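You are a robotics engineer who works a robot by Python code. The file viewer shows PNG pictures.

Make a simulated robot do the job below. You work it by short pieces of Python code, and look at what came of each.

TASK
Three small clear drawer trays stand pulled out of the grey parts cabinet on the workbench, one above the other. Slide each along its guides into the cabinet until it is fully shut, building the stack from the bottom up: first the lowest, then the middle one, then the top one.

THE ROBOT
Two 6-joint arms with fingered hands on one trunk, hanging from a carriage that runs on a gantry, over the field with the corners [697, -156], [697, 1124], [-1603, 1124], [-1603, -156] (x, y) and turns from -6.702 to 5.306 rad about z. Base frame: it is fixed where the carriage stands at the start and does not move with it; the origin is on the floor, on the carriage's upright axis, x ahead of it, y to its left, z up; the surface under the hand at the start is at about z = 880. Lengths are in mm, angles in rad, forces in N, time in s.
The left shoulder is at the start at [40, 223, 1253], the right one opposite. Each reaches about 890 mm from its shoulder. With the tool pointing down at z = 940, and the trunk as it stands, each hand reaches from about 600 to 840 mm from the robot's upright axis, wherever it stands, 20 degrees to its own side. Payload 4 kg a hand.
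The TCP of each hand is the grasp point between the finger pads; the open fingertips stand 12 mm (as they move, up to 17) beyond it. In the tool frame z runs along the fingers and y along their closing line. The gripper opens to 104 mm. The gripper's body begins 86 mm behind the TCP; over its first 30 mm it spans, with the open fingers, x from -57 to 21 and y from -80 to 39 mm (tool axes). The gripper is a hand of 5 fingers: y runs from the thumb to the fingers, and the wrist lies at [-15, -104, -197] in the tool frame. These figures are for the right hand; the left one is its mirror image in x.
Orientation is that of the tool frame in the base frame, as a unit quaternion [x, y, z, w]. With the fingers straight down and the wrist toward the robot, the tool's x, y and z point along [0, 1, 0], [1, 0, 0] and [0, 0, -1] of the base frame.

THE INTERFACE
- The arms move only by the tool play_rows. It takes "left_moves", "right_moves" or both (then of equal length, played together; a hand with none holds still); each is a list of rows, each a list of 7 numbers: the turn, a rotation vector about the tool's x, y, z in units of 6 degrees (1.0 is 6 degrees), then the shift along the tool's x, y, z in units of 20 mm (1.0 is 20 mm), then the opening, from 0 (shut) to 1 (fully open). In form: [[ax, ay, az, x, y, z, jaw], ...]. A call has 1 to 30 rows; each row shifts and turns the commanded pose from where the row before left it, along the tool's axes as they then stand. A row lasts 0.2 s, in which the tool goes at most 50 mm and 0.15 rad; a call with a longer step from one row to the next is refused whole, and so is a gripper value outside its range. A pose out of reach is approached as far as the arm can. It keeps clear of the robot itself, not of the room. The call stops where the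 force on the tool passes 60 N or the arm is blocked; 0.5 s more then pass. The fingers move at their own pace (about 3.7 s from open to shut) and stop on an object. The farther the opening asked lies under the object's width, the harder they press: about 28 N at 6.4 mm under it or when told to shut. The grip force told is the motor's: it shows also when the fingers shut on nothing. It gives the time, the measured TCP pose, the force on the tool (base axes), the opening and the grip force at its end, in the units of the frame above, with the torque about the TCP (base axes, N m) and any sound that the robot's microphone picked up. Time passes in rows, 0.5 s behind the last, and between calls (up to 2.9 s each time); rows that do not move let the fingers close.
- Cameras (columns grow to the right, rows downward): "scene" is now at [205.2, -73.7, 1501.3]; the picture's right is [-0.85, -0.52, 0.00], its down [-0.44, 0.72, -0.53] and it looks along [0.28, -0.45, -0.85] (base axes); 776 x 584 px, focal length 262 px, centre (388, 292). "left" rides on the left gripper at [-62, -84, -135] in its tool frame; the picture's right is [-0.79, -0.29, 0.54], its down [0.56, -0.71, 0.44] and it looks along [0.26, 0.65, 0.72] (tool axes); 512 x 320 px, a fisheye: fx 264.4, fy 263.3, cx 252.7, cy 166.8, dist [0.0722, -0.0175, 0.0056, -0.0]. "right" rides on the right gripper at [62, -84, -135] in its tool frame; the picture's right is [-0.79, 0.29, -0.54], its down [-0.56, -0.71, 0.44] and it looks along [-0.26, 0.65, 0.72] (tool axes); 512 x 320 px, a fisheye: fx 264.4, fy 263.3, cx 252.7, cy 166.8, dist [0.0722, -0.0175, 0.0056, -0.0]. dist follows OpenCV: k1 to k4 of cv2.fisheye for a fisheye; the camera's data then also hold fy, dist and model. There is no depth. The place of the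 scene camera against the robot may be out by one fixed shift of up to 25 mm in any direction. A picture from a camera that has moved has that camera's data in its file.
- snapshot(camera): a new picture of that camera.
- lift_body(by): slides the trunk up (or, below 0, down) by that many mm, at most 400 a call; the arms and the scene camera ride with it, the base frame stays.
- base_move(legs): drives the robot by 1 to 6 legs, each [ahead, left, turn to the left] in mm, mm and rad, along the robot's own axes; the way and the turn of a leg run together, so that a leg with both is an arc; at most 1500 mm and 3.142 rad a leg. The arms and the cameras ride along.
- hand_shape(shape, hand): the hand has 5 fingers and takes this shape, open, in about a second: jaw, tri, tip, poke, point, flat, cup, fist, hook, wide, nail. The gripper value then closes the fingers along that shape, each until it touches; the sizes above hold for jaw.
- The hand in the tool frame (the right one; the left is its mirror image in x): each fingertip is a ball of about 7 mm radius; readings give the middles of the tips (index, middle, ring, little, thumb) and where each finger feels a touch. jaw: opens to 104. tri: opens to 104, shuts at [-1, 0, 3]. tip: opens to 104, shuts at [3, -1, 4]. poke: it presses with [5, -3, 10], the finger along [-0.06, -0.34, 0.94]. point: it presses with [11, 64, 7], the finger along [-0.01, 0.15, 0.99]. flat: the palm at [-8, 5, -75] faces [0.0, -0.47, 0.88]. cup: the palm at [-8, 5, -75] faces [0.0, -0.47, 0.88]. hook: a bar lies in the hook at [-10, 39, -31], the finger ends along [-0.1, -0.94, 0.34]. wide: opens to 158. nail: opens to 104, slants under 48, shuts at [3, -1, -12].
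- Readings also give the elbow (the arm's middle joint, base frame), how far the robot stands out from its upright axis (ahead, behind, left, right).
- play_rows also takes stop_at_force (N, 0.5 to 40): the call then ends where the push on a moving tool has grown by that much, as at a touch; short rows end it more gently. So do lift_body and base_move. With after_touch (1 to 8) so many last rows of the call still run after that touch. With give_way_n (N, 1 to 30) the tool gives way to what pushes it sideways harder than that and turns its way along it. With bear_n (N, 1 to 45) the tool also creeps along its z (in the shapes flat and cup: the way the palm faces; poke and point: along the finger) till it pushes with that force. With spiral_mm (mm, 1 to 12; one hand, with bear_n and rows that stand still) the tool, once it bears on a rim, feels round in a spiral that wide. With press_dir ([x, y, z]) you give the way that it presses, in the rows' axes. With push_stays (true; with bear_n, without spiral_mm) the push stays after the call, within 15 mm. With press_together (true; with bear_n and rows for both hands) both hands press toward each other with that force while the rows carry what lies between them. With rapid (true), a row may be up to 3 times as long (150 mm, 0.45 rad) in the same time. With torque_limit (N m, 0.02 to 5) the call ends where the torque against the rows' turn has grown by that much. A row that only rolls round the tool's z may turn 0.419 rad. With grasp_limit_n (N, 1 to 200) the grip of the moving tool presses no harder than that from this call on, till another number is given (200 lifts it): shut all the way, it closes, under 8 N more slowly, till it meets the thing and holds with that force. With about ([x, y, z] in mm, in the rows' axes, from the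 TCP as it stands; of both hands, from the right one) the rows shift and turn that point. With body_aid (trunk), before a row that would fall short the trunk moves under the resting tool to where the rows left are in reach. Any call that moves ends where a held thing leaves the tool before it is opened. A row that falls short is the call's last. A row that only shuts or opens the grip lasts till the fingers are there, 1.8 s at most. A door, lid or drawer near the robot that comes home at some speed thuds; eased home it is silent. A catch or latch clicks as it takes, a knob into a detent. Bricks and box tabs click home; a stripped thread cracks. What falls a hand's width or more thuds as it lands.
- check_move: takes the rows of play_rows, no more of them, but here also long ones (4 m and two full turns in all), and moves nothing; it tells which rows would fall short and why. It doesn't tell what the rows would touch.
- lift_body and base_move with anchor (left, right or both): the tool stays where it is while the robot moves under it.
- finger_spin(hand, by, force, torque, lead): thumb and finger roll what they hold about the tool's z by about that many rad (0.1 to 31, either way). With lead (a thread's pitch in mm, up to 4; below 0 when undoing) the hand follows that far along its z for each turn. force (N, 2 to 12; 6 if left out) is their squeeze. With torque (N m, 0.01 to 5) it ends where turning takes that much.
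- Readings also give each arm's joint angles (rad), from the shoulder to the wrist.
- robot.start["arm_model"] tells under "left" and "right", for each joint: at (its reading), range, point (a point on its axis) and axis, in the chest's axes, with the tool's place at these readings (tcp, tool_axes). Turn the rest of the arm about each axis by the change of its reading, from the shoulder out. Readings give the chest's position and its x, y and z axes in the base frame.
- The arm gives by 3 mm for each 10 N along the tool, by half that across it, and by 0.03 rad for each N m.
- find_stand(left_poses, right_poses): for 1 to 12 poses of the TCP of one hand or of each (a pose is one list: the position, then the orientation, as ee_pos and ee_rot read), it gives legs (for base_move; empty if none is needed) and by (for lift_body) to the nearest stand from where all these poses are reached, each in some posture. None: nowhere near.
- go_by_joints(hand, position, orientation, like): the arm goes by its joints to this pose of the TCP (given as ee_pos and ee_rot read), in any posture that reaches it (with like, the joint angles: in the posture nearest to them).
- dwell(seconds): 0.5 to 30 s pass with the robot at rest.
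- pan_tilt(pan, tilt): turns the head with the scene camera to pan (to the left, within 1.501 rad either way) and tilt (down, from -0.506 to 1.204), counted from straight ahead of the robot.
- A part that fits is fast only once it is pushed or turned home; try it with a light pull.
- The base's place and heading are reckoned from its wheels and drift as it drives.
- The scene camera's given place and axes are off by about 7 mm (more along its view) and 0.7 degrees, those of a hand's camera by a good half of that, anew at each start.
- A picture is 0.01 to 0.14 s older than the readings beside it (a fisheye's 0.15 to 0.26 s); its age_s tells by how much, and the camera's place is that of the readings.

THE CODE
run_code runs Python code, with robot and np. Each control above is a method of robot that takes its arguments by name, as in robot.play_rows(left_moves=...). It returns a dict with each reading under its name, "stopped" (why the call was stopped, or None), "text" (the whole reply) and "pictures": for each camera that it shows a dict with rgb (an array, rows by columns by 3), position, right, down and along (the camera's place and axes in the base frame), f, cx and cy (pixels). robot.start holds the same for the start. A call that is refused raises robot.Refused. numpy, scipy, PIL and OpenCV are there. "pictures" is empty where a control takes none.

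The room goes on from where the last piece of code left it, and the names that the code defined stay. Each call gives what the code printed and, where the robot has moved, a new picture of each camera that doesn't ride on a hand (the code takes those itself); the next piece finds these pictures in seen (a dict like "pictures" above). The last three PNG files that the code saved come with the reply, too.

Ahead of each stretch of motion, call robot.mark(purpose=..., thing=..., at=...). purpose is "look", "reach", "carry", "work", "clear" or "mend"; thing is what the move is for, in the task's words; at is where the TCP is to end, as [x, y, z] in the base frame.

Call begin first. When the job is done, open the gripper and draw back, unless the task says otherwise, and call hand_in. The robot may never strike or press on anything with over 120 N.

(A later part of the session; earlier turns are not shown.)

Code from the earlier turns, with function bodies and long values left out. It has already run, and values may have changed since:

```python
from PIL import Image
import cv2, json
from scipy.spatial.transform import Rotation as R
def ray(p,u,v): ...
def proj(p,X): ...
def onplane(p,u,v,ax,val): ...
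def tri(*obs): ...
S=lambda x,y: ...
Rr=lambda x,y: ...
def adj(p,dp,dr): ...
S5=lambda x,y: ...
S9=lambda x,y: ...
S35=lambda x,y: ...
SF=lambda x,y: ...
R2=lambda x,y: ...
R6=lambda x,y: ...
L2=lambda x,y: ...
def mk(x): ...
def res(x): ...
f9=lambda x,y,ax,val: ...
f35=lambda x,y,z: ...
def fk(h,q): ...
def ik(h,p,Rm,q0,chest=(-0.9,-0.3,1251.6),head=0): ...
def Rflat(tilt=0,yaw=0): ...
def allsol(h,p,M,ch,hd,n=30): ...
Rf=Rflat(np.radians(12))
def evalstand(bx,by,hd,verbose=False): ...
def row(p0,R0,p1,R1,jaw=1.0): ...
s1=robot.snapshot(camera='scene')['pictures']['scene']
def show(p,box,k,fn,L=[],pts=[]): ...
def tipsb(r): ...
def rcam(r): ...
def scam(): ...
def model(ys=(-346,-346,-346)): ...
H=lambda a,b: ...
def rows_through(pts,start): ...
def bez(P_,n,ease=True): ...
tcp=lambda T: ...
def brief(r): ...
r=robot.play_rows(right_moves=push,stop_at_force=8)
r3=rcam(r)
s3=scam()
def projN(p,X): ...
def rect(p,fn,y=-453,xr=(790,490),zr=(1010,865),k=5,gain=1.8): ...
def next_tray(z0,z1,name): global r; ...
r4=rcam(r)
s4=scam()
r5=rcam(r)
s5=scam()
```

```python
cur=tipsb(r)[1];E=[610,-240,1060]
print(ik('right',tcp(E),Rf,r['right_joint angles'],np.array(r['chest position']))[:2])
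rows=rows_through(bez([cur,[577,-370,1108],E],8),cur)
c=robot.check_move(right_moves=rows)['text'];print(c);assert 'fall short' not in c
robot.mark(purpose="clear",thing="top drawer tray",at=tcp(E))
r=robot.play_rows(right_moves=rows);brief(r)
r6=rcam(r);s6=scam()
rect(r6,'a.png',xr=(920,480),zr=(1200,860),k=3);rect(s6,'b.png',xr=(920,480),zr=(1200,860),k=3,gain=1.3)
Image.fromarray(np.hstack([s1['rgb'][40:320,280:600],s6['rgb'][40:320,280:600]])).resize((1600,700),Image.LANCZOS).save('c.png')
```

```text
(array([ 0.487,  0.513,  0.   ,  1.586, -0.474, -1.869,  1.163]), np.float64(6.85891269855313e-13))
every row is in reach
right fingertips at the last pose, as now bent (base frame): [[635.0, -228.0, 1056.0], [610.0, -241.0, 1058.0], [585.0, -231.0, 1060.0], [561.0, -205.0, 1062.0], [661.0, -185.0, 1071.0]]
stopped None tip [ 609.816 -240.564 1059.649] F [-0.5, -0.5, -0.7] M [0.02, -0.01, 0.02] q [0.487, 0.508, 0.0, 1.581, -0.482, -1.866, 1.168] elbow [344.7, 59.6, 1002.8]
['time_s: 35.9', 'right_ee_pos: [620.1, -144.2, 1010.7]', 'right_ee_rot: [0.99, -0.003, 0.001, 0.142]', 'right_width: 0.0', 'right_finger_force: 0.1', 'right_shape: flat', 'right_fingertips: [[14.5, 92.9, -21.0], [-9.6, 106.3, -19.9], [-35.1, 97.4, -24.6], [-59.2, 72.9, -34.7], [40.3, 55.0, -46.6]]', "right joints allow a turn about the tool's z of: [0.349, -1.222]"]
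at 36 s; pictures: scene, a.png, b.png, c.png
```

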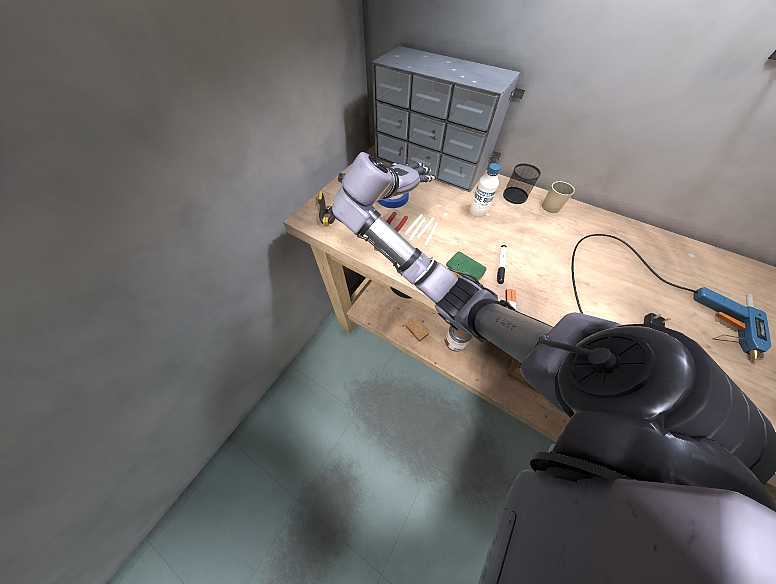

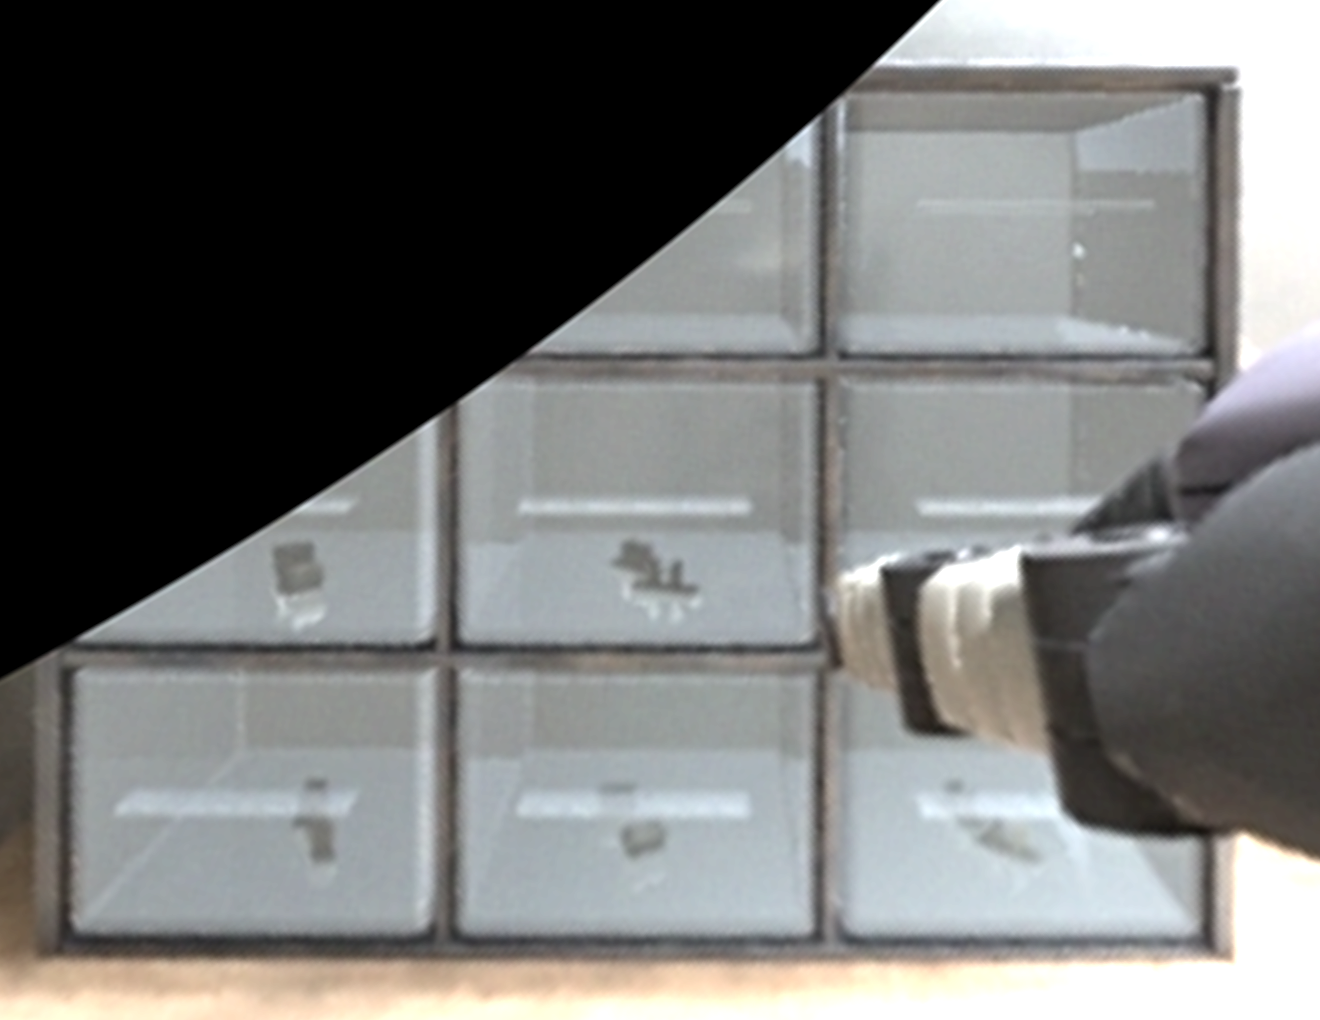

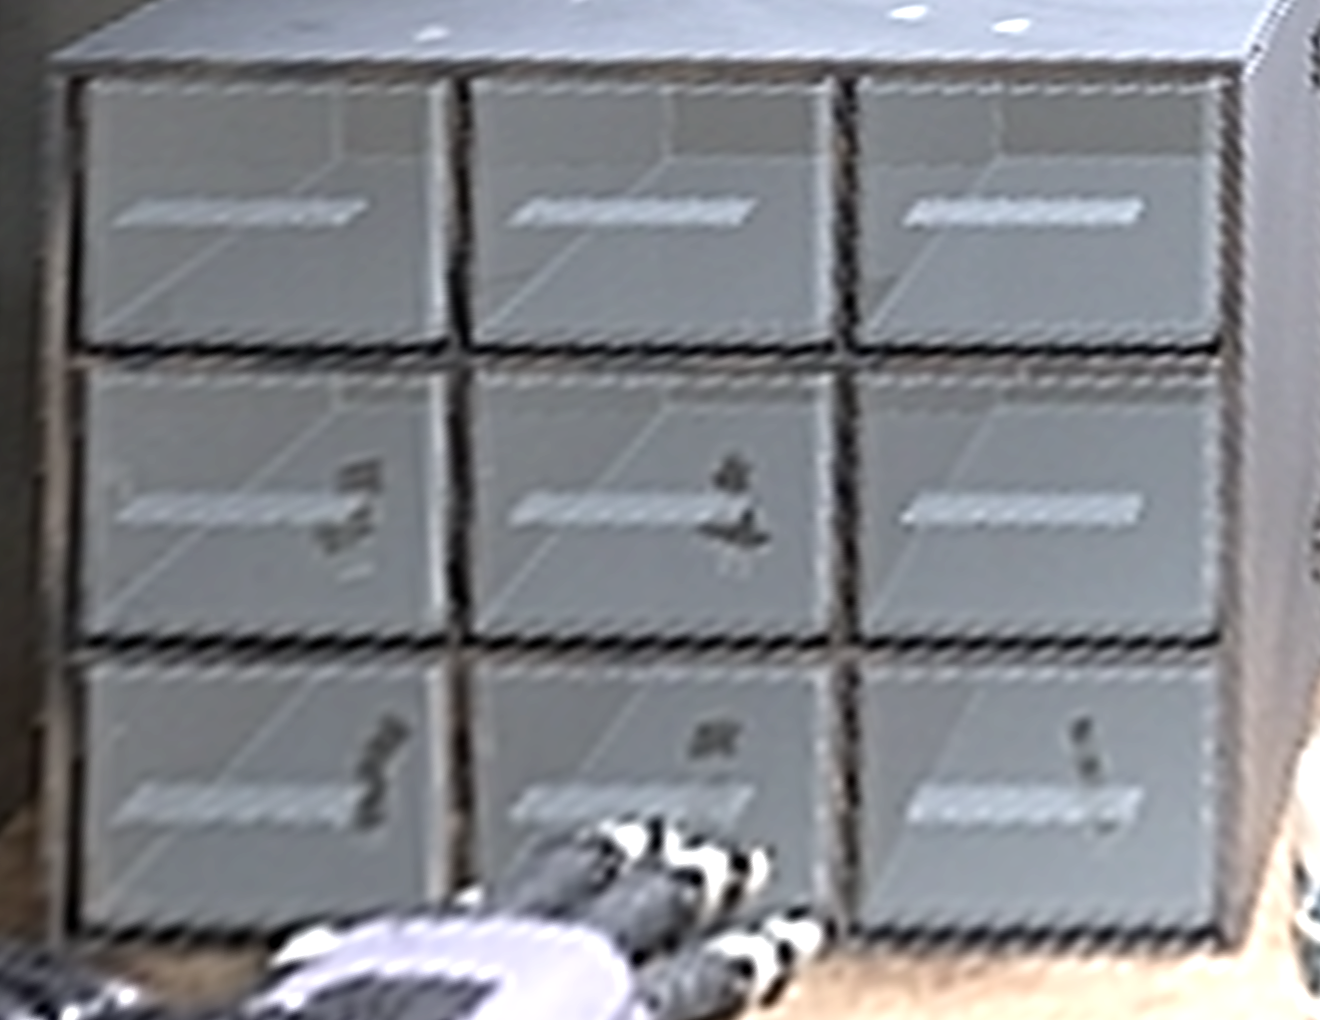

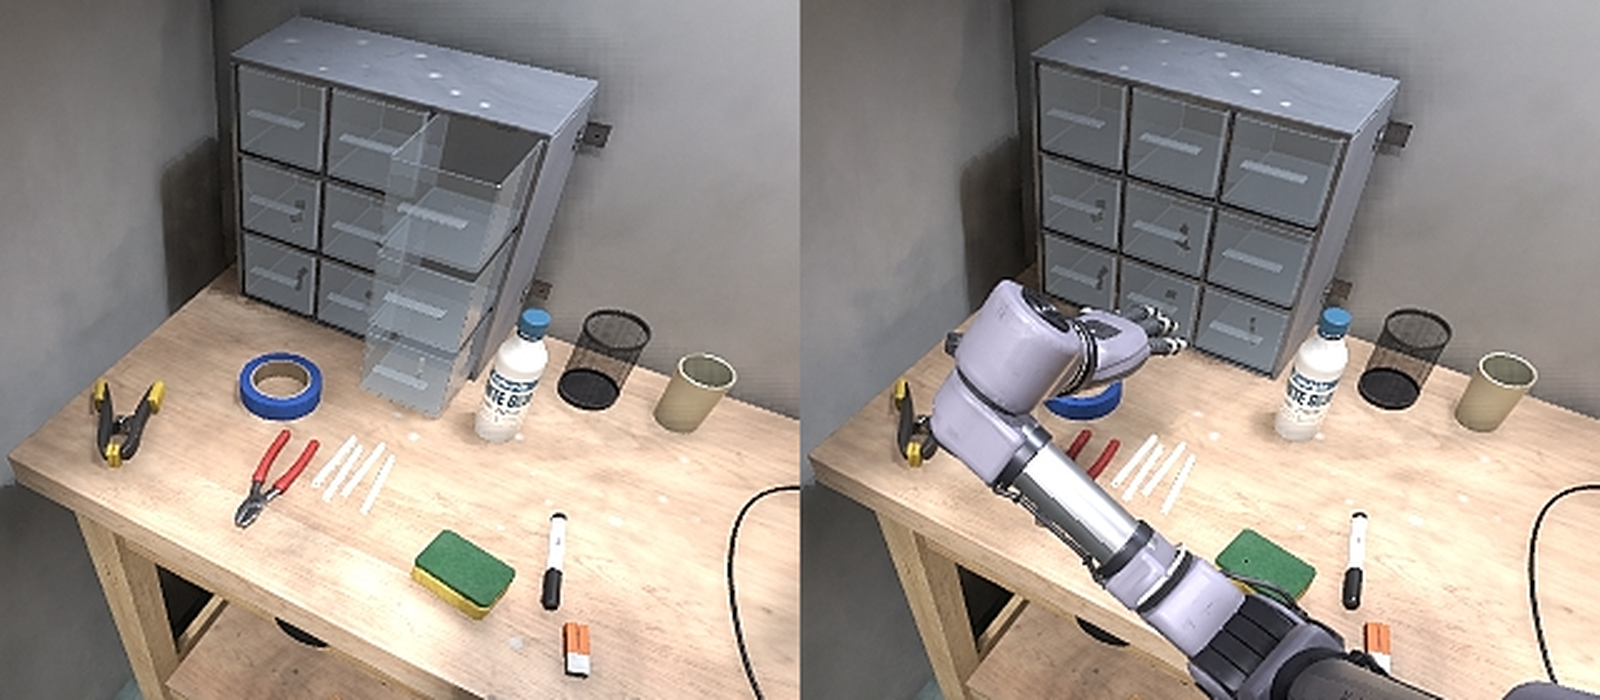

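Request:
hand_in()

```text
Handed in.
```

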